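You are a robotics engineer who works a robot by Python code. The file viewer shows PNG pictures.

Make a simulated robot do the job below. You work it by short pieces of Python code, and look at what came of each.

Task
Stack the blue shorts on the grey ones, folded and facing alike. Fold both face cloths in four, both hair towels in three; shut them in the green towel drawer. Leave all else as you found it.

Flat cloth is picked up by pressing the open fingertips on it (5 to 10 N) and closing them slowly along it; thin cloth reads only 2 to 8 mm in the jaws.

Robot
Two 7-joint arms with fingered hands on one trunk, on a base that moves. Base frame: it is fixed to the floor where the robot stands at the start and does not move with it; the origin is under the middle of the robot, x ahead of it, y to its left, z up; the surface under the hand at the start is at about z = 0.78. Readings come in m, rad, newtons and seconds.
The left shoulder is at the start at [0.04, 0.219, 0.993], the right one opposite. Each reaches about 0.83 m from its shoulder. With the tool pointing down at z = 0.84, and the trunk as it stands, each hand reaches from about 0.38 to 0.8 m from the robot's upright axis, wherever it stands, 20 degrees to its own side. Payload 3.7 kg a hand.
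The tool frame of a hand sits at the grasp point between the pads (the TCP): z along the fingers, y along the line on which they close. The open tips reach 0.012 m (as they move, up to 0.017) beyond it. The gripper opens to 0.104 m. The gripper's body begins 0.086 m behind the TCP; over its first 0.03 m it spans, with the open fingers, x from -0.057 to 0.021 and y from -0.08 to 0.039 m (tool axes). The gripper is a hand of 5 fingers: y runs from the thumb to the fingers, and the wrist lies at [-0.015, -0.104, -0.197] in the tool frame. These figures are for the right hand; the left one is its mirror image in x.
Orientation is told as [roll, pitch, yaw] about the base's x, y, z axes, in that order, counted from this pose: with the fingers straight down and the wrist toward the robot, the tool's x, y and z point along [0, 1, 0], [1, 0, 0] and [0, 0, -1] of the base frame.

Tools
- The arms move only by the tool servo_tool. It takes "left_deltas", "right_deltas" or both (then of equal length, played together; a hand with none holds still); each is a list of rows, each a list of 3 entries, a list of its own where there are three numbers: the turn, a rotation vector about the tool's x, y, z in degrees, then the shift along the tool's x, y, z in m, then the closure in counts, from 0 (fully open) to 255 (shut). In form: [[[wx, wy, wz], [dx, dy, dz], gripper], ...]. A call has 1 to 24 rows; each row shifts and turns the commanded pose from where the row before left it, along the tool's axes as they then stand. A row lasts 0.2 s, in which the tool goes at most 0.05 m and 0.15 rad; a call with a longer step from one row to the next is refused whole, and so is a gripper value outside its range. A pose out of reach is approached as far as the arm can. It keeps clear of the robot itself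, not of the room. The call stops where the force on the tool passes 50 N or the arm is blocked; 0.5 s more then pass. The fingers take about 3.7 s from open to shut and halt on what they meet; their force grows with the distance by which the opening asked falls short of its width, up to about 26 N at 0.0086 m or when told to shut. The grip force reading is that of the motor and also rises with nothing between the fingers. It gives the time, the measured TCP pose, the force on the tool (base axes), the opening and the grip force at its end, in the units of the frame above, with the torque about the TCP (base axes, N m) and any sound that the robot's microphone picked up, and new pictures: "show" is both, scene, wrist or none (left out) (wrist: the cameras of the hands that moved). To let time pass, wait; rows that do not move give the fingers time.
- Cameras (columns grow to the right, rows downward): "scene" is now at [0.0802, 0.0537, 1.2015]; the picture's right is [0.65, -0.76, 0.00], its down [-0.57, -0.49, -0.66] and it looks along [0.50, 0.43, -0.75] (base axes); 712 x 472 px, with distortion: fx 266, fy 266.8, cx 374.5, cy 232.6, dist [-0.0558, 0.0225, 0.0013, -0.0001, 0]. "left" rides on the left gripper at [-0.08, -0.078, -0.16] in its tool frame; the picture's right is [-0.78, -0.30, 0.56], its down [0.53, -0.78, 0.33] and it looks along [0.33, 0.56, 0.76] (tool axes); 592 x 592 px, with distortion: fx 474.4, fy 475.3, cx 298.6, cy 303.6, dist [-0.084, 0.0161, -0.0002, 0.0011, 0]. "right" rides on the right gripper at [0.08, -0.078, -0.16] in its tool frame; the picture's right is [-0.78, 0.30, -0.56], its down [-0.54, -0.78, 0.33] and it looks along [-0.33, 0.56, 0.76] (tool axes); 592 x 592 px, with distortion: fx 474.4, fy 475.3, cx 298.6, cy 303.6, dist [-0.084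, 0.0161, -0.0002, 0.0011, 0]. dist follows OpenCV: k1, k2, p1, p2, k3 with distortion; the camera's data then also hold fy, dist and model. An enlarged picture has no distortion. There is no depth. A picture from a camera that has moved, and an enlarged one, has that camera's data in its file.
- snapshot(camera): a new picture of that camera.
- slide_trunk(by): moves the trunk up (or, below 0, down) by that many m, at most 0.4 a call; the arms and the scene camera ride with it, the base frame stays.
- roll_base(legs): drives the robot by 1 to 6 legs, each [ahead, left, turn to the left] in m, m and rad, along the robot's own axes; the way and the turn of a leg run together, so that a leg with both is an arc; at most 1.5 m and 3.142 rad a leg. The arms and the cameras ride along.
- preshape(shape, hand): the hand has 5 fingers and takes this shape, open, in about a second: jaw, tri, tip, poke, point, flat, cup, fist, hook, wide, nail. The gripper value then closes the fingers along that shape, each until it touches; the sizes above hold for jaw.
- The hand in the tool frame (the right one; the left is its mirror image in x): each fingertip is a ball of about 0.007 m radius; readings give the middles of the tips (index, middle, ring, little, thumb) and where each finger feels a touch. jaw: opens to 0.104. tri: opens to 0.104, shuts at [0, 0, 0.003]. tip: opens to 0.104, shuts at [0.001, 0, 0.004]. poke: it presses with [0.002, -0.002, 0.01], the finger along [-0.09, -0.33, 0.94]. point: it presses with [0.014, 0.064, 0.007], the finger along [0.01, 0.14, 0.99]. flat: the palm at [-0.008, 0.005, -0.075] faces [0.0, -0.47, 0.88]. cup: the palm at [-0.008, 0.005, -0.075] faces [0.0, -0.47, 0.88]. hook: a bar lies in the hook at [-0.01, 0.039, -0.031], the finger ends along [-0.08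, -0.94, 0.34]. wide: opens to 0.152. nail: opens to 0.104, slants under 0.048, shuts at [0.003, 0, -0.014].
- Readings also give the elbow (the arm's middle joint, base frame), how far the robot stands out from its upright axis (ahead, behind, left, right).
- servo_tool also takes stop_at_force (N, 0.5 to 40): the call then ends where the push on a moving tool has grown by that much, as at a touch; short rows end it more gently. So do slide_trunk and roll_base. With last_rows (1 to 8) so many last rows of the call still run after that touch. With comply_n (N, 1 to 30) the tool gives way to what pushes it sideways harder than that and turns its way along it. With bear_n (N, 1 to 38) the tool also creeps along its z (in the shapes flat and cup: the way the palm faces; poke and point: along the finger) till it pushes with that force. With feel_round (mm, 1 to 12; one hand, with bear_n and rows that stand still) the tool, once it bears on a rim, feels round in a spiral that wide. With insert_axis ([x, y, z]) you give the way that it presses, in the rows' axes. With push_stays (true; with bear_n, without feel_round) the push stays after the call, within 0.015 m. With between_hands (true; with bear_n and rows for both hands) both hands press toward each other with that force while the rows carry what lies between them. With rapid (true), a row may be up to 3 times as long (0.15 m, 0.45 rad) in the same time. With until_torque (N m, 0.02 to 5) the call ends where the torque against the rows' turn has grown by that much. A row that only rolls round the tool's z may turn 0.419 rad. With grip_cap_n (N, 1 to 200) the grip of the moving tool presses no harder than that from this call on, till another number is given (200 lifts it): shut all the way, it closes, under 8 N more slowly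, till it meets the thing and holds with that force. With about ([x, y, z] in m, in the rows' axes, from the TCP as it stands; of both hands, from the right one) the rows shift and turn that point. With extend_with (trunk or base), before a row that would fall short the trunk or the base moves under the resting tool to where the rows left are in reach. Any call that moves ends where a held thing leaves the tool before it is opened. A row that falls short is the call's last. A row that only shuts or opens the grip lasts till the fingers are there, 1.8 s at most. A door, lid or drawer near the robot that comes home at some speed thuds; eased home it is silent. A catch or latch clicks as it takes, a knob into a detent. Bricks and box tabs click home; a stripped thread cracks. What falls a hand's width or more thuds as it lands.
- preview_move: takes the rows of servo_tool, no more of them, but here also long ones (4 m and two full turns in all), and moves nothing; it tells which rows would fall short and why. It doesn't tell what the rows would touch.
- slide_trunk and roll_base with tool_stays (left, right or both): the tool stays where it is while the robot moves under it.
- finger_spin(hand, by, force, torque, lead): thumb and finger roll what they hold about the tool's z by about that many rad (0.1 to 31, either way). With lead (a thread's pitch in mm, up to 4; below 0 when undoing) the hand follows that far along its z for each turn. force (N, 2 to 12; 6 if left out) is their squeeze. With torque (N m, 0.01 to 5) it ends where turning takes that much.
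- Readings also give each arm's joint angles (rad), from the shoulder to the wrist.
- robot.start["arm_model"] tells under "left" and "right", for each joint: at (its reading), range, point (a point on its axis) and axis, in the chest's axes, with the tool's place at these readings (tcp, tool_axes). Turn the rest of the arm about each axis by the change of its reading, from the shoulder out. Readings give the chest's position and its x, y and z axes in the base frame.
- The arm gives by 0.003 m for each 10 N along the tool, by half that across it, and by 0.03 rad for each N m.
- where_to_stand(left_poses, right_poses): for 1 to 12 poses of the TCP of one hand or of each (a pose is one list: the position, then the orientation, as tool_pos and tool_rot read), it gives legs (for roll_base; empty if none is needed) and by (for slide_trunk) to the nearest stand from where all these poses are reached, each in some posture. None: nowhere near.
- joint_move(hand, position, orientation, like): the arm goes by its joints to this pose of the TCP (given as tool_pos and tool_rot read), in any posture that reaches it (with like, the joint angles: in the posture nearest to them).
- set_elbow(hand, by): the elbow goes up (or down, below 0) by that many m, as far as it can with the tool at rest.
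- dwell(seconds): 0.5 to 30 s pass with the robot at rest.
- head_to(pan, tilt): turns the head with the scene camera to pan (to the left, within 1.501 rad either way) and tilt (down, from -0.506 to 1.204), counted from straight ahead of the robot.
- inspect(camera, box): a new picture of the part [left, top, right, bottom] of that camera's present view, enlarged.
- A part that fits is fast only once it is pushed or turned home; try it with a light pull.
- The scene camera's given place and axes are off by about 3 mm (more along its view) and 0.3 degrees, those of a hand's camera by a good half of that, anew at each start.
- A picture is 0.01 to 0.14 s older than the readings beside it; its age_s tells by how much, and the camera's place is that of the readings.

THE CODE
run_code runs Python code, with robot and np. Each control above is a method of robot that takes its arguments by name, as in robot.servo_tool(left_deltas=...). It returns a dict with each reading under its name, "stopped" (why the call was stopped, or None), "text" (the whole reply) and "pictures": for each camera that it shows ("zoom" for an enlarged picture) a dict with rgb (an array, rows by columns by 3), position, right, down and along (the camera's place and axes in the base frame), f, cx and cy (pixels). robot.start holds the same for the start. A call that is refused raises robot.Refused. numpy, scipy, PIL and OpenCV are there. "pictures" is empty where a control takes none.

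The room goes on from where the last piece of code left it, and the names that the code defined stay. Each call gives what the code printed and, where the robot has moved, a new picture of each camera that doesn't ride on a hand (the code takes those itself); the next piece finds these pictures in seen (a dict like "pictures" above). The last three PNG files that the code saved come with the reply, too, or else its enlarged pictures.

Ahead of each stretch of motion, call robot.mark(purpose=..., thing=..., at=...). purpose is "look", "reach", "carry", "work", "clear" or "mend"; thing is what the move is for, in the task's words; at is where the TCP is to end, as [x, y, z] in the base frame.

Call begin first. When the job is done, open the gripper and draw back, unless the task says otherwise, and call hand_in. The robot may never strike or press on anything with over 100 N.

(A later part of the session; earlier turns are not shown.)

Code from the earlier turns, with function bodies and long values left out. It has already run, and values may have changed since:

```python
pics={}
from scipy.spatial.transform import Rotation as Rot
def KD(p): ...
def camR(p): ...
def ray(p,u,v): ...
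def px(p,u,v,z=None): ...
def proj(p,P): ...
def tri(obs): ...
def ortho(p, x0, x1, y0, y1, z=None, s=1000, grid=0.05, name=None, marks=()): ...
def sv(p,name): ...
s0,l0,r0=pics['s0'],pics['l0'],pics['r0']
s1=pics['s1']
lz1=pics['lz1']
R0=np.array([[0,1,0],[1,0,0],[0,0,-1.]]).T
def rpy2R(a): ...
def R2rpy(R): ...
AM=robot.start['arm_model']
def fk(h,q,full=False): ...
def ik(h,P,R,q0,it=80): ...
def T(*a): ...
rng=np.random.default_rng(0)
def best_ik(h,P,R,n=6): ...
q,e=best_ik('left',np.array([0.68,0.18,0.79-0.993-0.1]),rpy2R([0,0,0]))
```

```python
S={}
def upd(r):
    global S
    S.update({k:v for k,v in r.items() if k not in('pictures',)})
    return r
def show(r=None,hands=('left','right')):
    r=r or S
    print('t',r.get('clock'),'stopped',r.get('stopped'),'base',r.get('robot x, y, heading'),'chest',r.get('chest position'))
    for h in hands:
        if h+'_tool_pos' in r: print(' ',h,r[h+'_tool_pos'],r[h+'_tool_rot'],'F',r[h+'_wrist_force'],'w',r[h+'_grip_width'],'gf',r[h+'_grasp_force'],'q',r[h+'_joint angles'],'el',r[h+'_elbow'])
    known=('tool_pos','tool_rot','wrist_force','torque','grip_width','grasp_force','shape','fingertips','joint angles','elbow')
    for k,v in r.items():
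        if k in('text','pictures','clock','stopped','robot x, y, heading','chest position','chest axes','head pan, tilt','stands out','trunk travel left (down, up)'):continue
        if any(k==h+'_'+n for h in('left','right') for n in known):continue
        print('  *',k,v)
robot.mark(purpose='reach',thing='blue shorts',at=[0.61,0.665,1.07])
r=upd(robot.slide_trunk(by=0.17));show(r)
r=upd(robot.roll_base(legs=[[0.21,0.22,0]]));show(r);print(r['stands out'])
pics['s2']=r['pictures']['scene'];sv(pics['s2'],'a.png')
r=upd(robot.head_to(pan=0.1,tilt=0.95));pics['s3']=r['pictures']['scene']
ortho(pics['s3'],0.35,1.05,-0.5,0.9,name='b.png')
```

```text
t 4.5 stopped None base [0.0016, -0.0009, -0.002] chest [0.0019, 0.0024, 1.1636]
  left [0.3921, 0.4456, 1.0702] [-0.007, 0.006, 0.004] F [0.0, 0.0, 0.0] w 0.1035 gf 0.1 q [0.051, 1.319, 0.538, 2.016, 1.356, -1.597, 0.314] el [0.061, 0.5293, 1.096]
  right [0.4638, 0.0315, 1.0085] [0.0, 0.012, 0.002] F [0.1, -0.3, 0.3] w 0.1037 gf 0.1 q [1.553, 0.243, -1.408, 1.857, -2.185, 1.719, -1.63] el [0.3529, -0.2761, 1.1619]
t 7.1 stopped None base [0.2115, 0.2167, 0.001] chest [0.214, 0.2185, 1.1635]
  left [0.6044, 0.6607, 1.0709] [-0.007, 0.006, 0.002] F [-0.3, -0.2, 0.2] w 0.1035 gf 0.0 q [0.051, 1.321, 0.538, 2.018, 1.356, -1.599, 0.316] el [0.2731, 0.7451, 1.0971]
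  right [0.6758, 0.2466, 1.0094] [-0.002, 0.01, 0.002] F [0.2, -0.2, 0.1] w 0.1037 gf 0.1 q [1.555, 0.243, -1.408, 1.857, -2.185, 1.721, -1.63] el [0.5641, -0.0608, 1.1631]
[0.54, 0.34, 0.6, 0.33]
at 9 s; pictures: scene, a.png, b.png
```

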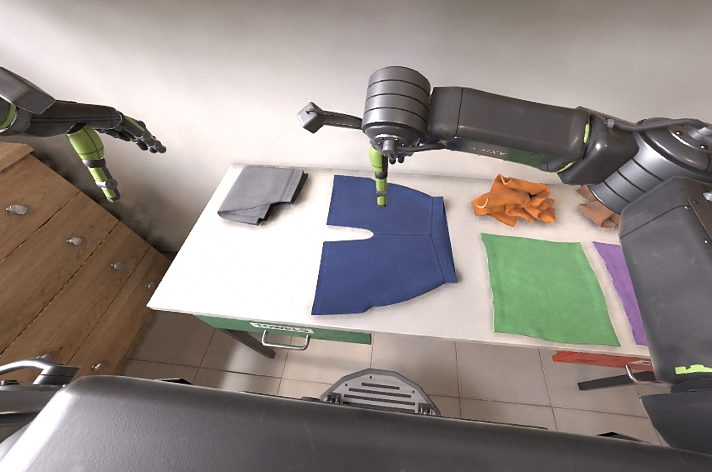

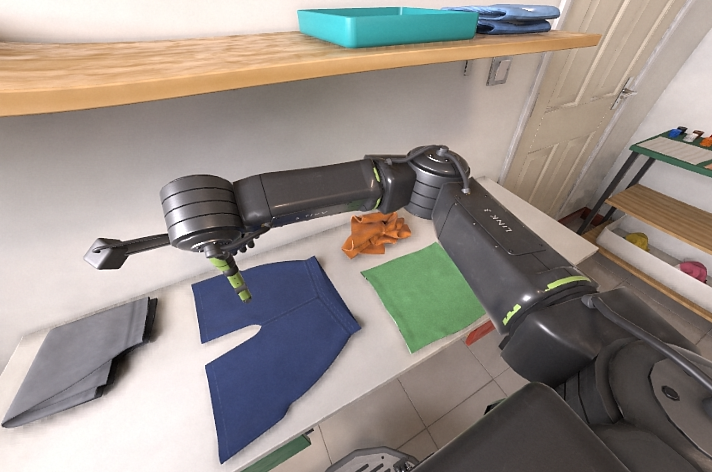

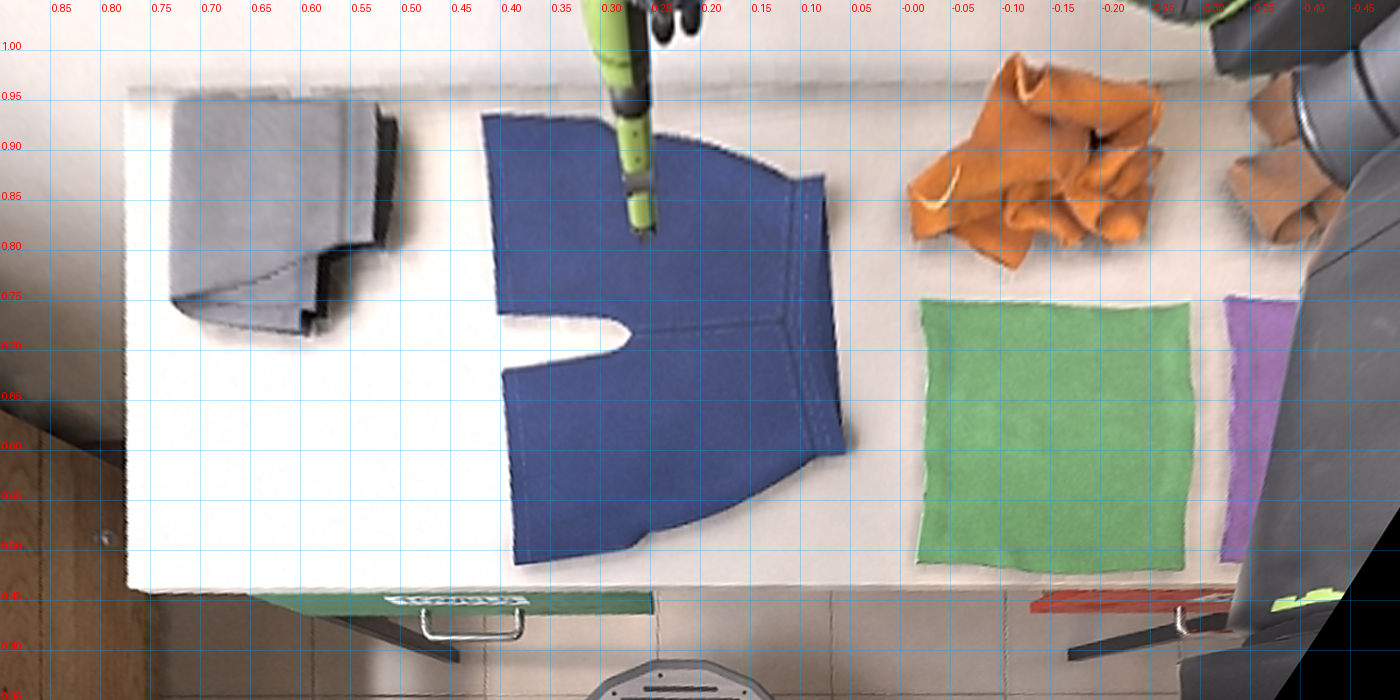

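```python
s2,s3=pics['s2'],pics['s3']
def pxx(p,u,v,x):
    w=ray(p,u,v);o=np.array(p['position']);return o+w*(x-o[0])/w[0]
for uv in [(5,42),(150,39),(290,31)]: print('shelf back',pxx(s2,*uv,0.965))
zs=pxx(s2,150,39,0.965)[2]
for uv in [(5,93),(200,77),(400,55),(600,34)]: print('shelf front',px(s2,*uv,zs))
print('front lower',pxx(s2,200,95,px(s2,200,77,zs)[0]))
r=robot.inspect(camera='scene',box=[290,160,490,330]);pics['z3']=r['pictures']['zoom']
ortho(pics['z3'],0.44,1.0,0.0,0.48,s=1800,name='a.png',z=0.782)
r=robot.inspect(camera='scene',box=[200,150,320,235]);pics['zg']=r['pictures']['zoom'];sv(pics['zg'],'b.png')
ortho(pics['zg'],0.68,1.0,0.46,0.8,s=2000,name='c.png',z=0.795)
print('green corners',tri([(s3,481,233),(s2,360,272)]),tri([(s3,493,331),(s2,411,353),(s0,546,275)]))
print('hem',tri([(s3,311,315),(s2,220,464),(s0,382.5,183.5)]),tri([(s3,334.5,175),(s2,190.5,284.5),(s0,457.5,117)]))
```

```text
shelf back [0.965 0.42  1.321]
shelf back [0.965 0.254 1.323]
shelf back [0.965 0.014 1.323]
shelf front [0.623 0.316 1.323]
shelf front [0.621 0.19  1.323]
shelf front [ 0.622 -0.028  1.323]
shelf front [ 0.656 -0.523  1.323]
front lower [0.621 0.196 1.309]
green corners (array([0.699, 0.006, 0.846]), [0.00026021576495393657, 0.00026021576495372005]) (array([ 0.486, -0.015,  0.784]), [0.0009697395486020703, 0.0021003485369266986, 0.002997682687276083])
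hem (array([0.48 , 0.379, 0.795]), [0.001539719835509717, 0.0030680690492371986, 0.004341294993460104]) (array([0.911, 0.41 , 0.801]), [0.0008474962332260367, 0.0024533984209384138, 0.0016934848351858422])
at 9 s; pictures: a.png, b.png, c.png
```

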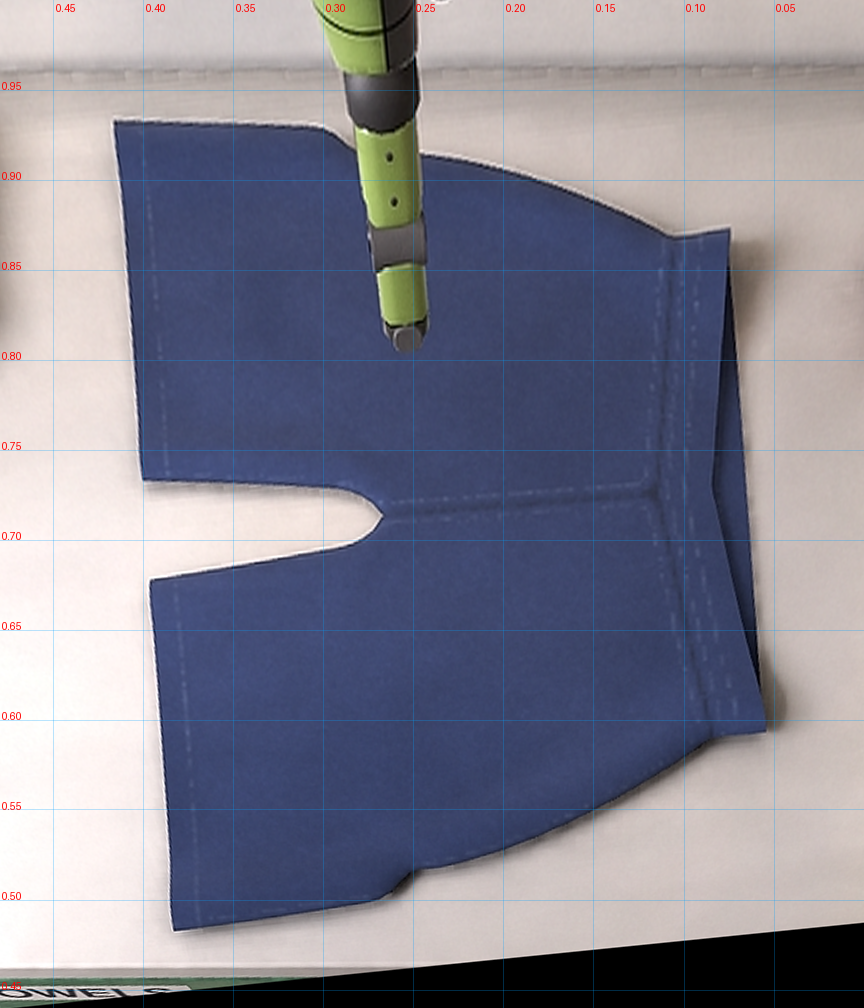

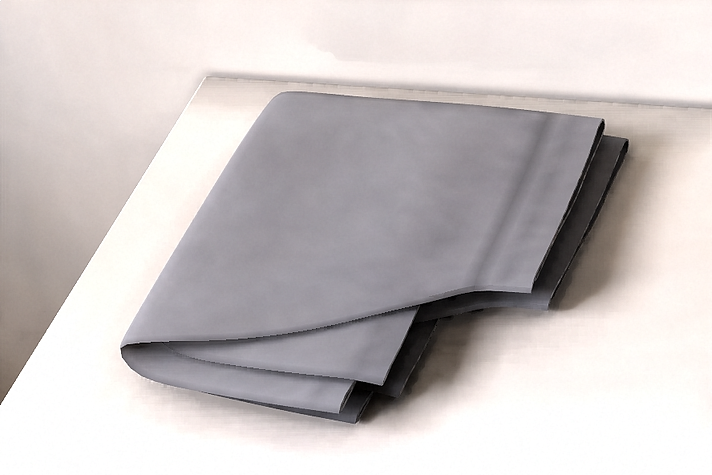

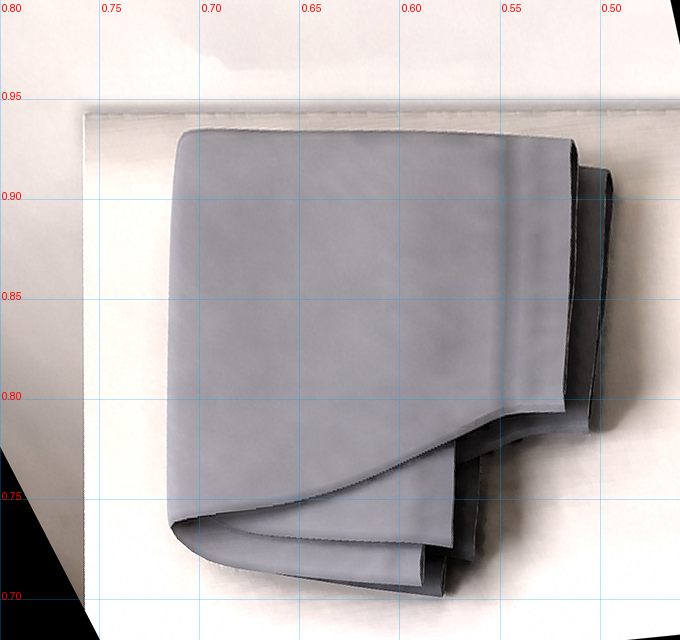

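```python
from scipy.interpolate import PchipInterpolator, CubicSpline
from scipy.spatial.transform import RotationSpline, Slerp
G={'left':0,'right':0}
def cnt(w): return int(round(np.clip(255*(1-w/0.104),0,255)))
def cur(h): return np.array(S[h+'_tool_pos'],float),rpy2R(S[h+'_tool_rot'])
def deg(*a): return np.radians(a)
def asR(o): 
    o=np.array(o,float); return o if o.shape==(3,3) else rpy2R(np.radians(o))
def dense(h,wps,start=None):
    p,R=start or cur(h);Ps=[p];Rs=[R];gs=[G[h]]
    for w in wps:
        Ps.append(np.array(w[0],float));Rs.append(Rs[-1] if len(w)<2 or w[1] is None else asR(w[1]));gs.append(gs[-1] if len(w)<3 or w[2] is None else w[2])
    return np.array(Ps),Rot.from_matrix(np.array(Rs)),np.array(gs,float)
def plan(left=None,right=None,v=0.035,w=0.11,n=None,ease=True,start=None):
    H={h:dense(h,x,(start or {}).get(h)) for h,x in(('left',left),('right',right)) if x}
    m=len(next(iter(H.values()))[0])
    seg=np.full(m-1,0.3)
    for P,Rr,g in H.values():
        assert len(P)==m
        seg=np.maximum(seg,np.maximum(np.linalg.norm(np.diff(P,axis=0),axis=1)/v,(Rr[:-1].inv()*Rr[1:]).magnitude()/w))
    t=np.r_[0,np.cumsum(seg)]
    N=n or int(np.ceil(t[-1]+(1.5 if ease else 0)))
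    while True:
        if ease and N>=4:
            sp=np.minimum(1,np.minimum(np.arange(N)+.7,N-np.arange(N)-.3)/2.);u=np.cumsum(sp)/sp.sum()*t[-1]
        else:u=np.arange(1,N+1)/N*t[-1]
        u=np.clip(u,0,t[-1]);out={};ok=True
        for h,(P,Rr,g) in H.items():
            Pu=PchipInterpolator(t,P)(u) if m>2 else np.array([np.interp(u,t,P[:,i]) for i in range(3)]).T
            Ru=Slerp(t,Rr)(u).as_matrix();gu=np.interp(u,t,g)
            rows=[];p0,R0_=P[0],Rr[0].as_matrix()
            for p,R,gg in zip(Pu,Ru,gu):
                d=R0_.T@(p-p0);rv=Rot.from_matrix(R0_.T@R).as_rotvec()
                if np.linalg.norm(d)>0.0495 or np.linalg.norm(rv)>0.148:ok=False
                rows.append([np.degrees(rv).tolist(),d.tolist(),int(round(gg))]);p0,R0_=p,R
            out[h+'_deltas']=rows
        if ok:return out
        N+=1
def prev(pl):
    n=len(next(iter(pl.values())))
    if n>24:
        k=int(np.ceil(n/24));q={}
        for key,rows in pl.items():
            o=[]
            for i in range(0,n,k):
                R=np.eye(3);d=np.zeros(3)
                for rw in rows[i:i+k]:
                    d=d+R@np.array(rw[1]);R=R@Rot.from_rotvec(np.radians(rw[0])).as_matrix()
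                o.append([np.degrees(Rot.from_matrix(R).as_rotvec()).tolist(),d.tolist(),rw[2]])
            q[key]=o
        pl=q
    t=robot.preview_move(**pl)['text'];print(n,'rows:',t);return 'would fall short' not in t
def run(pl,quiet=False,**kw):
    n=len(next(iter(pl.values())));k=int(np.ceil(n/24));sz=int(np.ceil(n/k))
    for i in range(0,n,sz):
        part={a:b[i:i+sz] for a,b in pl.items()}
        r=upd(robot.servo_tool(**part,**kw))
        for a,b in part.items():G[a.split('_')[0]]=b[-1][2]
        if r['stopped']:break
    if not quiet:show(r,[a.split('_')[0] for a in pl])
    return r
def snap(c,name=None):
    p=robot.snapshot(camera=c)['pictures'][c]
    if name:sv(p,name)
    return p
g5=cnt(0.05)
pl=plan(left=[([0.65,0.55,0.95],[0,0,2],g5//2),([0.80,0.43,0.865],[0,0,4],g5),([0.88,0.385,0.83],[0,0,4],g5)],
        right=[([0.69,0.20,0.94],[0,0,2],g5//2),([0.78,0.13,0.865],[0,0,4],g5),([0.835,0.105,0.83],[0,0,4],g5)])
prev(pl)
```

```text
16 rows: every row is in reach
left fingertips at the last pose, as now bent (base frame): [[0.938, 0.383, 0.829], [0.937, 0.4, 0.828], [0.937, 0.417, 0.832], [0.933, 0.432, 0.851], [0.821, 0.38, 0.829]]
right fingertips at the last pose, as now bent (base frame): [[0.892, 0.114, 0.828], [0.894, 0.097, 0.827], [0.895, 0.08, 0.831], [0.894, 0.065, 0.85], [0.775, 0.1, 0.829]]
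at 9 s; pictures: scene
```

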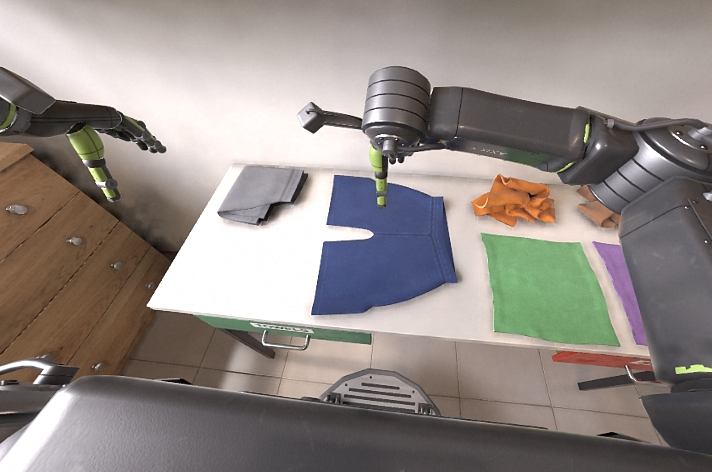

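```python
full=plan(left=[([0.65,0.55,0.95],[0,0,2]),([0.80,0.43,0.865],[0,0,4]),([0.90,0.385,0.785],[0,0,4]),([0.80,0.378,0.93],[0,-10,4]),([0.66,0.368,0.95],[0,-20,4]),([0.50,0.356,0.80],[0,-35,4])],
        right=[([0.69,0.20,0.94],[0,0,2]),([0.78,0.13,0.865],[0,0,4]),([0.845,0.105,0.785],[0,0,4]),([0.785,0.10,0.87],[0,-10,4]),([0.70,0.094,0.885],[0,-20,4]),([0.605,0.087,0.80],[0,-35,4])],v=0.049,w=0.14)
ok=prev(full)
if ok:
    robot.mark(purpose='reach',thing='blue shorts',at=[0.88,0.385,0.83])
    r=run(pl,show='both')
    for c,n in(('left','a.png'),('right','b.png')): pics[c+'1']=r['pictures'][c];sv(r['pictures'][c],n)
    print(r['left_fingertips'],r['right_fingertips'])
```

```text
31 rows: left hand would fall short: row 13, 14, 15, 16 (row 13: joint 4 at its end (1 is at the shoulder); short by 0.026 m and 0.035 rad; another posture of the arm reaches the last pose; with extend_with the robot looks for a place from which the rows are in reach)
right hand would fall short: row 13, 14, 15, 16 (row 13: joint 3, 5 at its end (1 is at the shoulder); short by 0.038 m and 0.087 rad; another posture of the arm reaches the last pose; with extend_with the robot looks for a place from which the rows are in reach)
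left fingertips at the last pose, as now bent (base frame): [[0.549, 0.353, 0.832], [0.549, 0.37, 0.831], [0.547, 0.387, 0.835], [0.532, 0.401, 0.849], [0.453, 0.352, 0.765]]
right fingertips at the last pose, as now bent (base frame): [[0.653, 0.096, 0.831], [0.655, 0.079, 0.831], [0.654, 0.062, 0.834], [0.643, 0.046, 0.849], [0.557, 0.083, 0.765]]
at 9 s; pictures: scene
```

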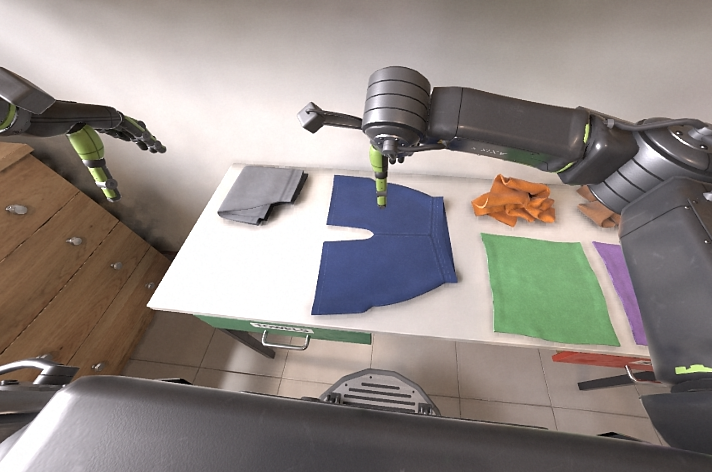

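```python
robot.mark(purpose='reach',thing='blue shorts',at=[0.88,0.385,0.83])
r=run(pl,show='both')
for c,n in(('left','a.png'),('right','b.png')): pics[c+'1']=r['pictures'][c];sv(r['pictures'][c],n)
print(r['left_fingertips'],r['right_fingertips'])
pics['s4']=r['pictures']['scene']
```

```text
t 12.9 stopped None base [0.2115, 0.2166, 0.001] chest [0.2156, 0.2159, 1.1637]
  left [0.8794, 0.3849, 0.8313] [0.003, -0.003, 0.068] F [-0.1, -0.2, 0.0] w 0.05 gf 0.1 q [0.927, 0.3, -0.738, 1.131, 0.398, -1.201, 0.585] el [0.5069, 0.5148, 0.9921]
  right [0.8347, 0.1047, 0.8303] [-0.004, -0.002, 0.068] F [0.1, -0.2, -0.1] w 0.05 gf 0.1 q [1.306, 0.468, -1.588, 1.344, -2.339, 0.993, -2.094] el [0.5331, -0.1291, 1.087]
  * left joints allow a turn about the tool's z of [1.047, -1.047]
  * right joints allow a turn about the tool's z of [1.396, -0.524]
[[-0.0062, 0.0321, 0.0036], [0.0106, 0.0327, 0.0038], [0.0272, 0.0325, -0.0001], [0.0416, 0.0357, -0.0124], [0.0001, -0.0329, 0.0025]] [[0.0063, 0.0332, 0.0038], [-0.0104, 0.0315, 0.0036], [-0.0277, 0.033, 0.0], [-0.043, 0.0352, -0.0124], [0.001, -0.0329, 0.0035]]
at 13 s; pictures: scene, a.png, b.png
```

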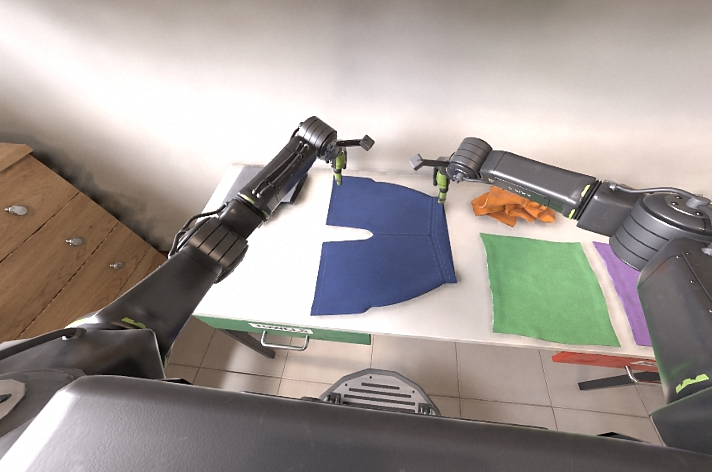

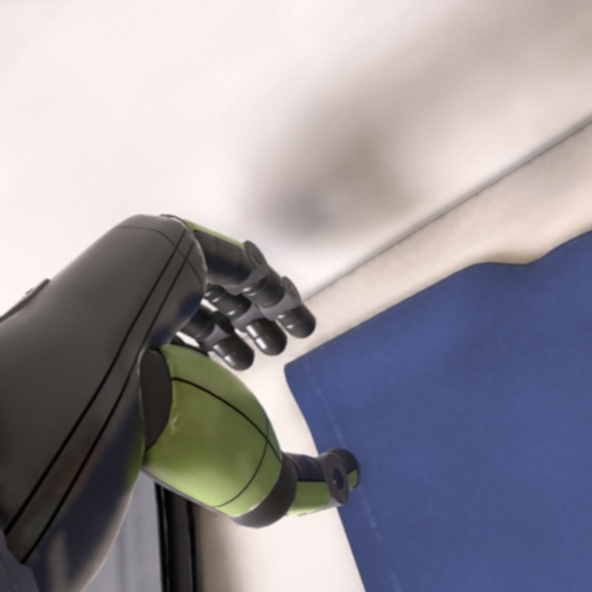

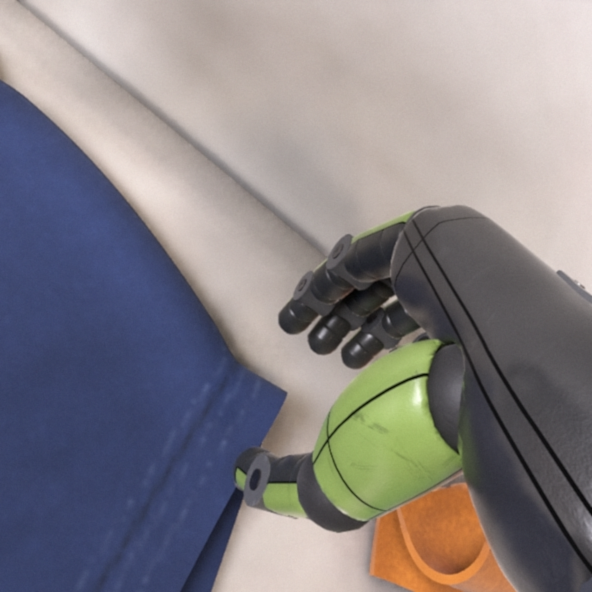

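```python
L,Rr=pics['left1'],pics['right1'];s4=pics['s4']
for z in (0.778,0.785,0.792):
    print(z,'hem corner',px(L,285,367,z),'notch',px(L,478,263,z),'wall',px(L,400,243,z),px(L,580,130,z),'| waist',px(Rr,287,393,z),px(Rr,236,360,z),'wall',px(Rr,250,192,z),px(Rr,40,22,z))
print(tri([(L,285,367),(l0,242,13),(s3,334.5,175)]))
z3=pics['z3']
print(tri([(Rr,287,393),(s3,443,197)]))
# finger knuckle protrusion: intersect with plane tool x=-0.006
p,R=cur('left');o=np.array(L['position'])
for uv in [(300,322),(296,295),(258,258),(262,245),(190,222)]:
    w=ray(L,*uv);t=(-0.012-(R[:,0]@(o-p)))/(R[:,0]@w);print(uv,R.T@(o+t*w-p))
```

```text
0.778 hem corner [0.923 0.423 0.778] notch [0.922 0.305 0.778] wall [0.955 0.335 0.778] [0.957 0.234 0.778] | waist [0.86  0.081 0.778] [0.859 0.115 0.778] wall [0.956 0.157 0.778] [0.954 0.302 0.778]
0.785 hem corner [0.92  0.419 0.785] notch [0.918 0.305 0.785] wall [0.95  0.333 0.785] [0.952 0.236 0.785] | waist [0.856 0.084 0.785] [0.855 0.117 0.785] wall [0.949 0.157 0.785] [0.947 0.298 0.785]
0.792 hem corner [0.916 0.415 0.792] notch [0.914 0.305 0.792] wall [0.945 0.332 0.792] [0.947 0.238 0.792] | waist [0.853 0.088 0.792] [0.851 0.119 0.792] wall [0.943 0.158 0.792] [0.941 0.294 0.792]
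(array([0.918, 0.415, 0.79 ]), [0.0017783254560191422, 0.0022239904982946793, 0.003759011919895113])
(array([0.856, 0.082, 0.791]), [0.005200256591674419, 0.005200256591674388])
(300, 322) [-0.012  0.024 -0.008]
(296, 295) [-0.012  0.042 -0.002]
(258, 258) [-0.012  0.051 -0.025]
(262, 245) [-0.012  0.064 -0.017]
(190, 222) [-0.012  0.046 -0.065]
at 13 s; pictures: none, as the robot has not moved
```

```python
def still(hs,n,g=None):
    return {h+'_deltas':[[[0,0,0],[0,0,0],int(G[h] if g is None else g)] for _ in range(n)] for h in hs}
robot.mark(purpose='reach',thing='blue shorts',at=[0.893,0.388,0.79])
r=run(plan(left=[([0.893,0.388,0.799],[0,0,4])],right=[([0.834,0.11,0.799],[0,0,4])],v=0.015))
r=run(still(['left','right'],3),bear_n=7,show='wrist')
print(r['text'])
for c,n in(('left','a.png'),('right','b.png')): sv(r['pictures'][c],n)
```

```text
t 14.3 stopped None base [0.2115, 0.2166, 0.001] chest [0.2157, 0.2159, 1.1637]
  left [0.8934, 0.3872, 0.7986] [-0.005, 0.001, 0.068] F [0.0, 0.0, 0.2] w 0.05 gf 0.1 q [0.934, 0.251, -0.74, 0.962, 0.396, -1.075, 0.546] el [0.511, 0.4999, 0.9912]
  right [0.834, 0.1099, 0.7993] [0.005, 0.002, 0.069] F [0.0, 0.1, 0.0] w 0.05 gf 0.2 q [1.257, 0.436, -1.604, 1.288, -2.374, 0.937, -2.077] el [0.5329, -0.1201, 1.072]
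  * left joints allow a turn about the tool's z of [0.873, -0.873]
  * right joints allow a turn about the tool's z of [1.396, -0.524]
t 15.4 stopped None base [0.2115, 0.2166, 0.001] chest [0.2156, 0.2159, 1.1637]
  left [0.8932, 0.3875, 0.7906] [-0.004, 0.001, 0.068] F [-0.1, -0.1, 0.2] w 0.05 gf 0.1 q [0.927, 0.246, -0.742, 0.944, 0.391, -1.052, 0.546] el [0.5098, 0.4979, 0.989]
  right [0.8335, 0.1098, 0.7905] [0.005, 0.002, 0.069] F [0.2, -0.1, 0.2] w 0.05 gf 0.0 q [1.241, 0.429, -1.607, 1.272, -2.386, 0.922, -2.073] el [0.5321, -0.118, 1.0679]
  * left_mean force [0.01, -0.03, 0.17]
  * right_mean force [0.35, -0.14, 0.11]
  * left joints allow a turn about the tool's z of [0.873, -0.873]
  * right joints allow a turn about the tool's z of [1.396, -0.524]
clock: 15.4
left_tool_pos: [0.8932, 0.3875, 0.7906]
left_tool_rot: [-0.004, 0.001, 0.068]
left_wrist_force: [-0.1, -0.1, 0.2]
left_mean force: [0.01, -0.03, 0.17]
left_torque: [0.02, -0.01, 0.02]
left_grip_width: 0.05
left_grasp_force: 0.1
left_shape: jaw
left_fingertips: [[-0.0062, 0.0321, 0.0036], [0.0106, 0.0327, 0.0038], [0.0272, 0.0325, -0.0001], [0.0416, 0.0357, -0.0124], [0.0001, -0.0329, 0.0025]]
left_joint angles: [0.927, 0.246, -0.742, 0.944, 0.391, -1.052, 0.546]
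left_elbow: [0.5098, 0.4979, 0.989]
right_tool_pos: [0.8335, 0.1098, 0.7905]
right_tool_rot: [0.005, 0.002, 0.069]
right_wrist_force: [0.2, -0.1, 0.2]
right_mean force: [0.35, -0.14, 0.11]
right_torque: [0.05, 0.02, 0.01]
right_grip_width: 0.05
right_grasp_force: 0.0
right_shape: jaw
right_fingertips: [[0.0063, 0.0332, 0.0038], [-0.0104, 0.0315, 0.0036], [-0.0277, 0.033, 0.0], [-0.043, 0.0352, -0.0124], [0.001, -0.0329, 0.0035]]
right_joint angles: [1.241, 0.429, -1.607, 1.272, -2.386, 0.922, -2.073]
right_elbow: [0.5321, -0.118, 1.0679]
left joints allow a turn about the tool's z of: [0.873, -0.873]
right joints allow a turn about the tool's z of: [1.396, -0.524]
trunk travel left (down, up): [-0.401, 0.07]
robot x, y, heading: [0.2115, 0.2166, 0.001]
stands out: [0.75, 0.34, 0.36, 0.4]
chest position: [0.2156, 0.2159, 1.1637]
chest axes: [[1.0, -0.0014, -0.0033], [0.0014, 1.0, 0.0], [0.0033, 0.0, 1.0]]
head pan, tilt: [0.101, 0.949]
at 15 s; pictures: scene, a.png, b.png
```

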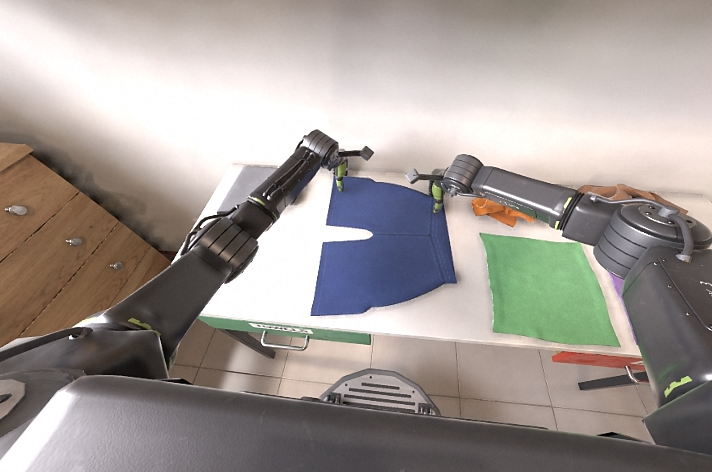

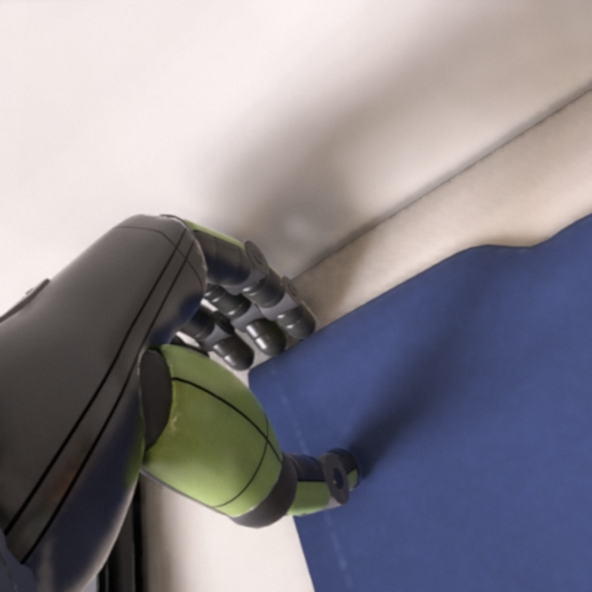

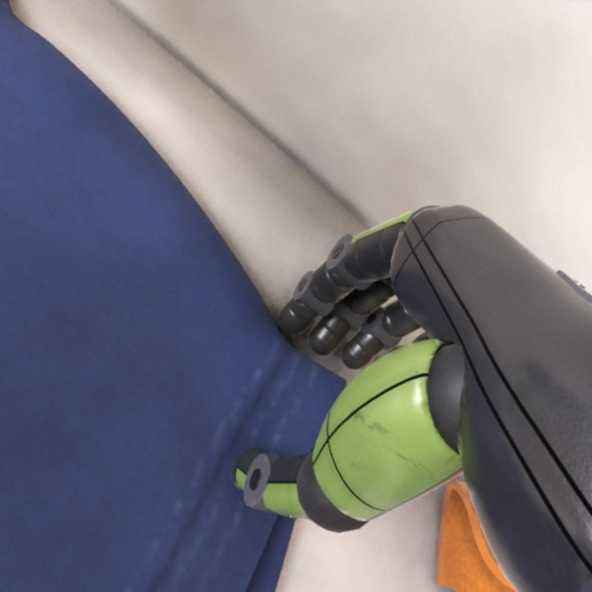

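```python
r=run(still(['left','right'],6),bear_n=7,show='wrist')
for c,n in(('left','a.png'),('right','b.png')): sv(r['pictures'][c],n)
```

```text
t 17.1 stopped None base [0.2115, 0.2166, 0.001] chest [0.214, 0.2157, 1.1637]
  left [0.8938, 0.387, 0.7886] [-0.005, 0.003, 0.068] F [-0.8, 0.5, 6.3] w 0.0505 gf 0.1 q [0.932, 0.236, -0.742, 0.916, 0.394, -1.04, 0.538] el [0.5111, 0.4961, 0.99]
  right [0.8338, 0.1102, 0.7892] [0.005, 0.005, 0.072] F [0.6, -0.9, 6.7] w 0.0503 gf 0.2 q [1.239, 0.422, -1.607, 1.253, -2.377, 0.913, -2.084] el [0.533, -0.1161, 1.0671]
  * left_mean force [-0.21, 0.23, 5.32]
  * right_mean force [0.49, -0.66, 5.51]
  * left joints allow a turn about the tool's z of [0.873, -0.873]
  * right joints allow a turn about the tool's z of [1.396, -0.524]
at 17 s; pictures: scene, a.png, b.png
```

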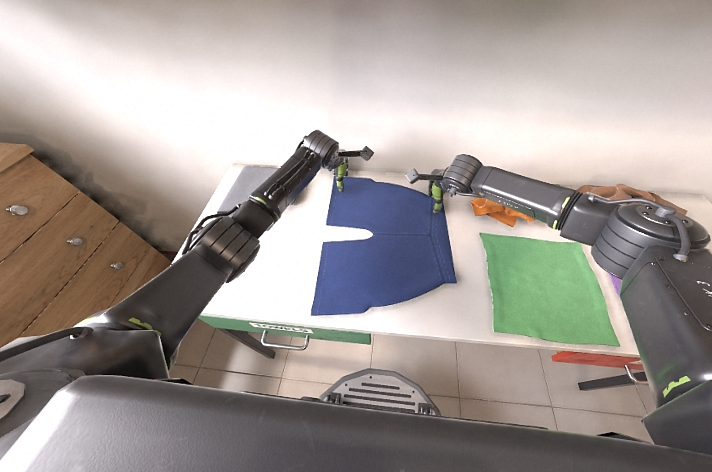

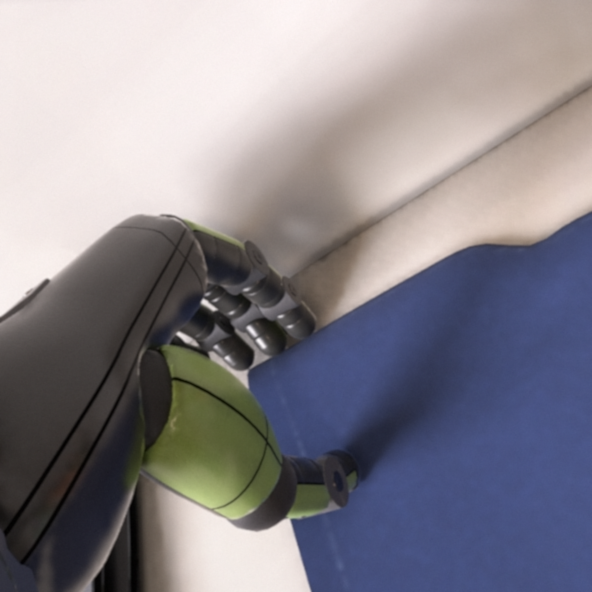

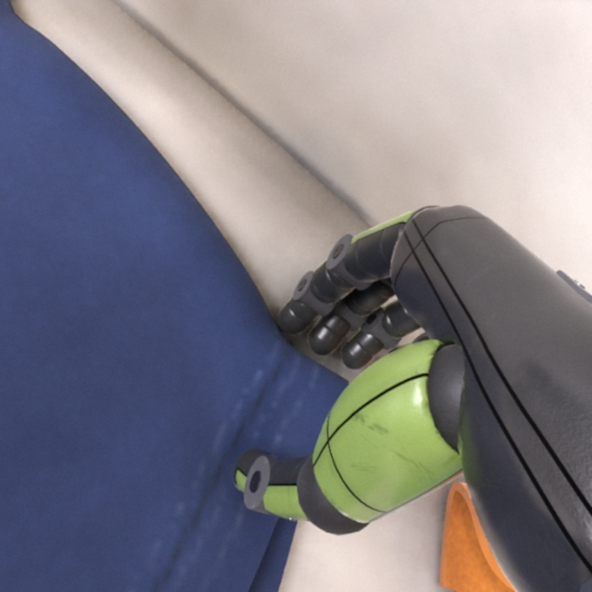

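```python
def pinch_rows(hs,shift=0.0,step=15,tail=3):
    g0=min(G[h] for h in hs);n=int(np.ceil((255-g0)/step));out={}
    for h in hs:
        sh=shift[h] if isinstance(shift,dict) else shift
        gs=np.linspace(G[h],255,n+1)[1:]
        out[h+'_deltas']=[[[0,0,0],[0,sh/n,0],int(round(g))] for g in gs]+[[[0,0,0],[0,0,0],255] for _ in range(tail)]
    return out
robot.mark(purpose='work',thing='blue shorts',at=[0.875,0.387,0.789])
r=run(pinch_rows(['left','right'],-0.018),bear_n=6,show='wrist')
for c,n in(('left','a.png'),('right','b.png')): sv(r['pictures'][c],n)
print(r['left_fingertips'],r['right_fingertips'])
```

```text
t 20.0 stopped None base [0.2115, 0.2166, 0.001] chest [0.2138, 0.216, 1.1637]
  left [0.8765, 0.3866, 0.7873] [-0.005, -0.009, 0.07] F [0.7, 0.9, 7.4] w 0.0067 gf 25.7 q [0.871, 0.279, -0.74, 1.051, 0.367, -1.082, 0.586] el [0.4981, 0.5088, 0.977]
  right [0.8167, 0.1094, 0.7879] [0.009, -0.007, 0.07] F [0.7, 0.5, 6.2] w 0.008 gf 25.6 q [1.225, 0.466, -1.614, 1.356, -2.438, 0.941, -2.011] el [0.526, -0.1291, 1.065]
  * left_mean force [1.35, -0.37, 7.15]
  * left_touch [[-0.0066, 0.0138, 0.0116], None, None, None, None]
  * right_mean force [2.13, 0.06, 6.71]
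  * right_touch [[0.0099, 0.015, 0.0131], None, None, None, None]
  * left joints allow a turn about the tool's z of [1.047, -1.047]
  * right joints allow a turn about the tool's z of [1.571, -0.524]
[[-0.0098, 0.0126, 0.0036], [0.0106, 0.0077, 0.0022], [0.0263, 0.0058, -0.0003], [0.0428, 0.0075, -0.0117], [-0.0035, -0.0003, -0.0006]] [[0.0052, 0.0142, 0.006], [-0.0117, 0.0119, 0.0043], [-0.0278, 0.0073, 0.0002], [-0.0426, 0.0079, -0.0122], [0.003, -0.0017, -0.0009]]
at 20 s; pictures: scene, a.png, b.png
```

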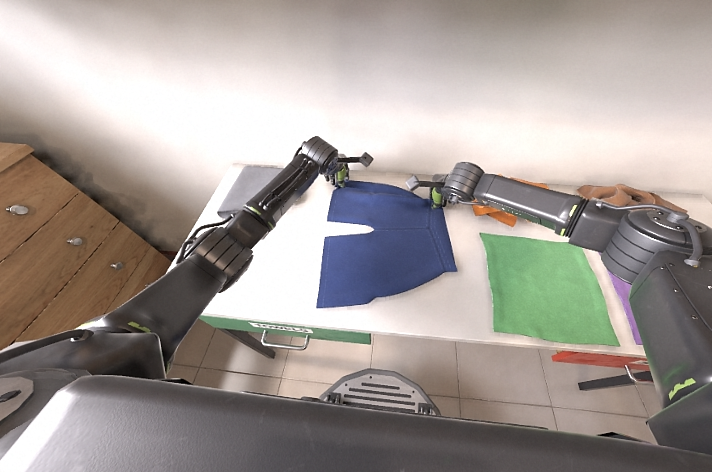

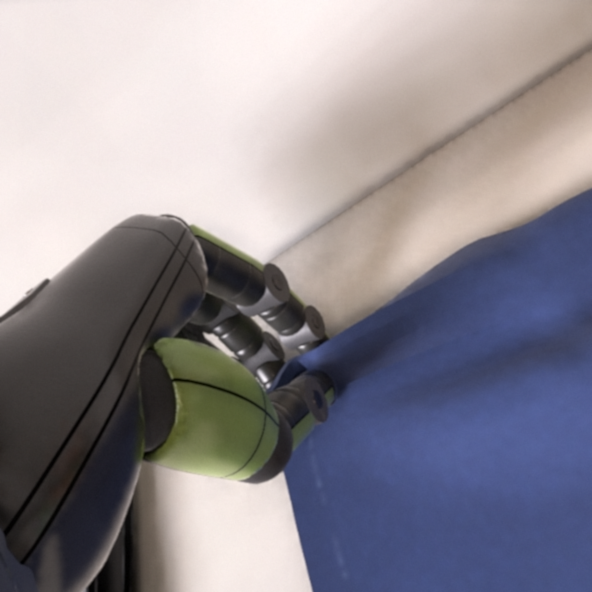

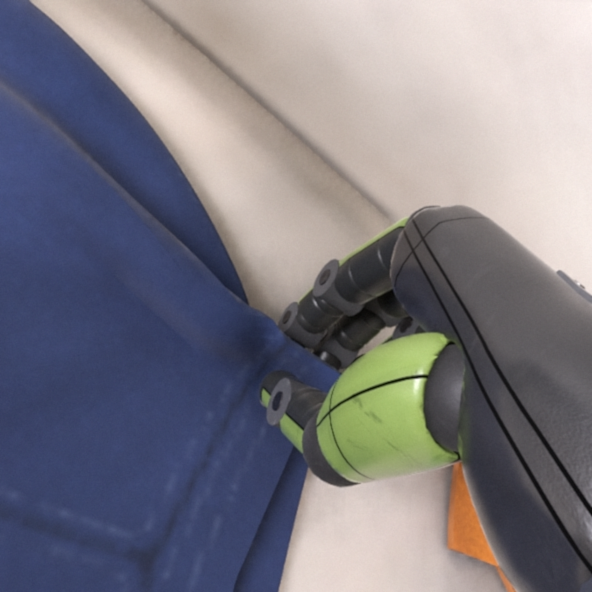

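```python
ZT=0.778
def zoomreg(x0,x1,y0,y1,z=None,cam='scene',pad=6):
    z=ZT if z is None else z
    p=snap(cam);uv=proj(p,[[x,y,z] for x in(x0,x1) for y in(y0,y1)]);H,W=p['rgb'].shape[:2]
    b=[int(max(0,uv[:,0].min()-pad)),int(max(0,uv[:,1].min()-pad)),int(min(W,uv[:,0].max()+pad)),int(min(H,uv[:,1].max()+pad))]
    return robot.inspect(camera=cam,box=b)['pictures']['zoom']
def top(x0,x1,y0,y1,z=None,name='a.png',raw=None,s=None,marks=()):
    p=zoomreg(x0,x1,y0,y1,z);s=s or 900/max(x1-x0,y1-y0)
    ortho(p,x0,x1,y0,y1,z=z,s=s,name=name,marks=marks)
    if raw:sv(p,raw)
    return p
p=top(0.44,0.98,0.0,0.48,z=0.785,raw='b.png')
```

```text
at 21 s; pictures: a.png, b.png
```

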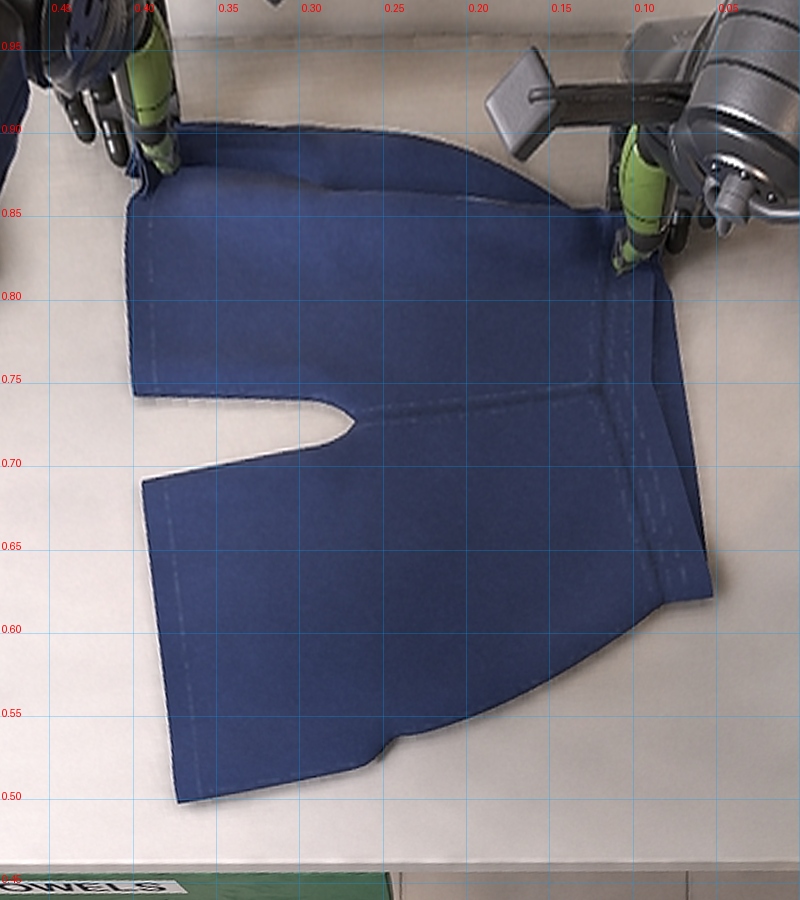

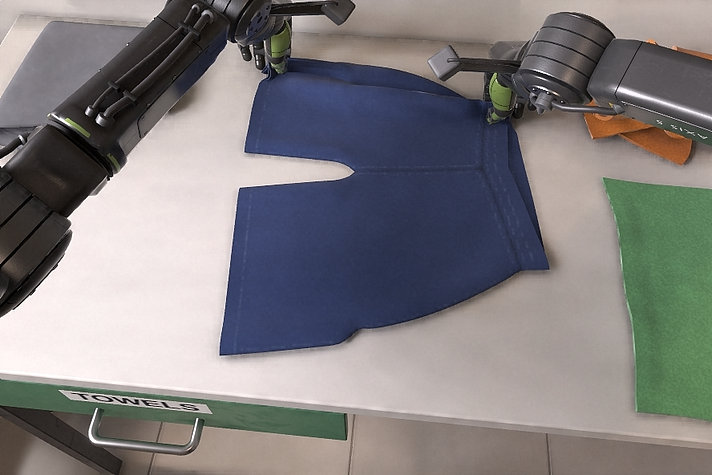

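```python
def arc(h,c,u,n_,r_end,hgt,zend,pit,yaw,K=6):
    p,R=cur(h);c=np.array(c);u=np.array(u);n_=np.array(n_)
    a=(p[:2]-c)@u;r0_=(p[:2]-c)@n_;y0=np.degrees(S[h+'_tool_rot'][2]);out=[]
    for k in range(1,K+1):
        f=k/K;th=np.pi*f
        s=(r0_-r_end)/2+(r0_+r_end)/2*np.cos(th)
        xy=c+a*u+s*n_
        out.append(([xy[0],xy[1],p[2]+(zend-p[2])*f+hgt*np.sin(th)],[0,pit*f,y0+(yaw-y0)*f]))
    return out
c=[0.727,0.267];u=[-0.11,0.994];n_=[0.994,0.11]
for pit in(-40,-30,-20):
    pl=plan(left=arc('left',c,u,n_,0.156,0.125,0.808,pit,6),right=arc('right',c,u,n_,0.068,0.06,0.808,pit,6),v=0.025)
    print(pit);prev(pl)
```

```text
-40
20 rows: right hand would fall short: row 10, 11, 12, 13, 14, 15, 16, 17, 18, 19 (row 10: joint 5 at its end (1 is at the shoulder); short by 0.008 m and 0.017 rad; another posture of the arm reaches the last pose; with extend_with the robot looks for a place from which the rows are in reach)
left fingertips at the last pose, as now bent (base frame): [[0.573, 0.349, 0.81], [0.566, 0.362, 0.808], [0.56, 0.378, 0.809], [0.551, 0.393, 0.819], [0.559, 0.349, 0.805]]
right fingertips at the last pose, as now bent (base frame): [[0.69, 0.099, 0.809], [0.689, 0.083, 0.808], [0.683, 0.067, 0.807], [0.679, 0.05, 0.818], [0.675, 0.097, 0.803]]
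-30
20 rows: right hand would fall short: row 12, 13, 14, 15, 16, 17, 18, 19 (row 12: joint 5 at its end (1 is at the shoulder); short by 0.007 m and 0.017 rad; another posture of the arm reaches the last pose; with extend_with the robot looks for a place from which the rows are in reach)
left fingertips at the last pose, as now bent (base frame): [[0.573, 0.349, 0.808], [0.566, 0.362, 0.807], [0.56, 0.378, 0.808], [0.553, 0.393, 0.819], [0.559, 0.349, 0.806]]
right fingertips at the last pose, as now bent (base frame): [[0.69, 0.099, 0.807], [0.689, 0.083, 0.806], [0.684, 0.067, 0.807], [0.681, 0.05, 0.818], [0.674, 0.097, 0.803]]
-20
20 rows: right hand would fall short: row 15, 16, 17, 18, 19 (row 15: joint 5 at its end (1 is at the shoulder); short by 0.007 m and 0.017 rad; another posture of the arm reaches the last pose; with extend_with the robot looks for a place from which the rows are in reach)
left fingertips at the last pose, as now bent (base frame): [[0.574, 0.349, 0.806], [0.566, 0.362, 0.806], [0.56, 0.378, 0.808], [0.556, 0.393, 0.819], [0.559, 0.349, 0.806]]
right fingertips at the last pose, as now bent (base frame): [[0.691, 0.099, 0.804], [0.69, 0.083, 0.804], [0.684, 0.067, 0.806], [0.684, 0.051, 0.818], [0.674, 0.097, 0.804]]
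at 21 s; pictures: scene
```

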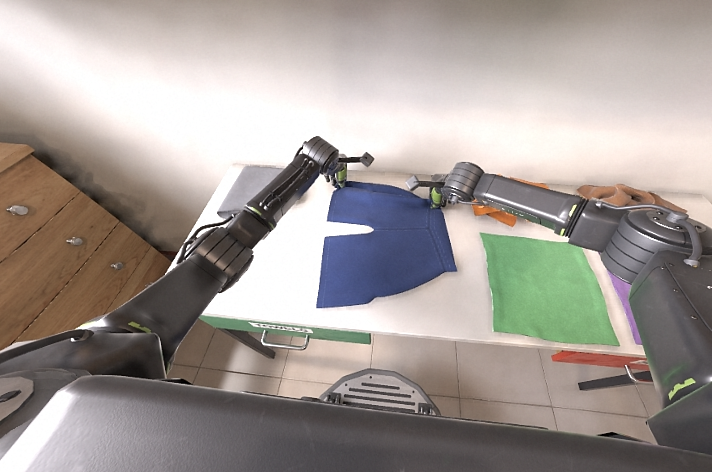

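```python
for pit,yw in((-10,6),(-15,6),(-15,15),(-20,20),(-25,20),(-15,-5)):
    pl=plan(left=arc('left',c,u,n_,0.156,0.125,0.808,-40,6),right=arc('right',c,u,n_,0.068,0.06,0.806,pit,yw),v=0.025)
    print(pit,yw,robot.preview_move(**pl)['text'].split('\n')[0])
```

```text
-10 6 every row is in reach
-15 6 right hand would fall short: row 17, 18, 19, 20 (row 17: joint 5 at its end (1 is at the shoulder); short by 0.006 m and 0.017 rad; another posture of the arm reaches the last pose; with extend_with the robot looks for a place from which the rows are in reach)
-15 15 right hand would fall short: row 17, 18, 19 (row 17: joint 5 at its end (1 is at the shoulder); short by 0.007 m and 0.017 rad; another posture of the arm reaches the last pose; with extend_with the robot looks for a place from which the rows are in reach)
-20 20 right hand would fall short: row 15, 16, 17, 18, 19 (row 15: joint 5 at its end (1 is at the shoulder); short by 0.004 m and 0.017 rad; another posture of the arm reaches the last pose; with extend_with the robot looks for a place from which the rows are in reach)
-25 20 right hand would fall short: row 14, 15, 16, 17, 18, 19 (row 14: joint 5 at its end (1 is at the shoulder); short by 0.011 m and 0.035 rad; another posture of the arm reaches the last pose; with extend_with the robot looks for a place from which the rows are in reach)
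-15 -5 every row is in reach
at 21 s; pictures: scene
```

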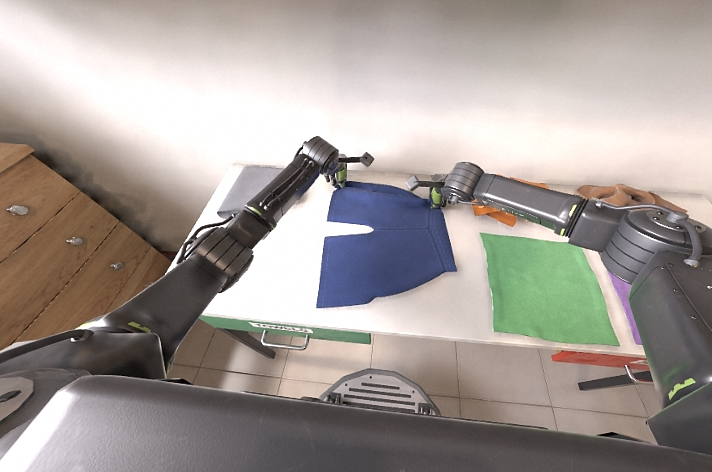

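```python
AL=arc('left',c,u,n_,0.156,0.125,0.808,-35,6);AR=arc('right',c,u,n_,0.068,0.06,0.806,-10,6)
robot.mark(purpose='work',thing='blue shorts',at=[float(x) for x in AL[-1][0]])
r=run(plan(left=AL[:3],right=AR[:3],v=0.025),show='wrist')
for cc,n in(('left','a.png'),('right','b.png')): sv(r['pictures'][cc],n)
sv(zoomreg(0.44,0.98,0.0,0.48),'c.png')
```

```text
t 23.8 stopped None base [0.2115, 0.2166, 0.001] chest [0.2145, 0.216, 1.1641]
  left [0.7183, 0.3682, 0.9194] [0.002, -0.293, 0.089] F [0.1, -0.4, -0.3] w 0.003 gf 26.2 q [0.59, 0.545, -0.719, 2.155, 0.093, -1.59, 0.911] el [0.4201, 0.588, 0.942]
  right [0.7462, 0.1012, 0.8524] [-0.003, -0.077, 0.087] F [0.3, 0.5, -0.4] w 0.006 gf 26.4 q [1.281, 0.668, -1.602, 1.84, -2.553, 1.161, -1.836] el [0.5007, -0.1848, 1.0891]
  * left joints allow a turn about the tool's z of [4.189, -1.047]
  * right joints allow a turn about the tool's z of [5.411, -0.698]
at 24 s; pictures: scene, a.png, b.png, c.png
```

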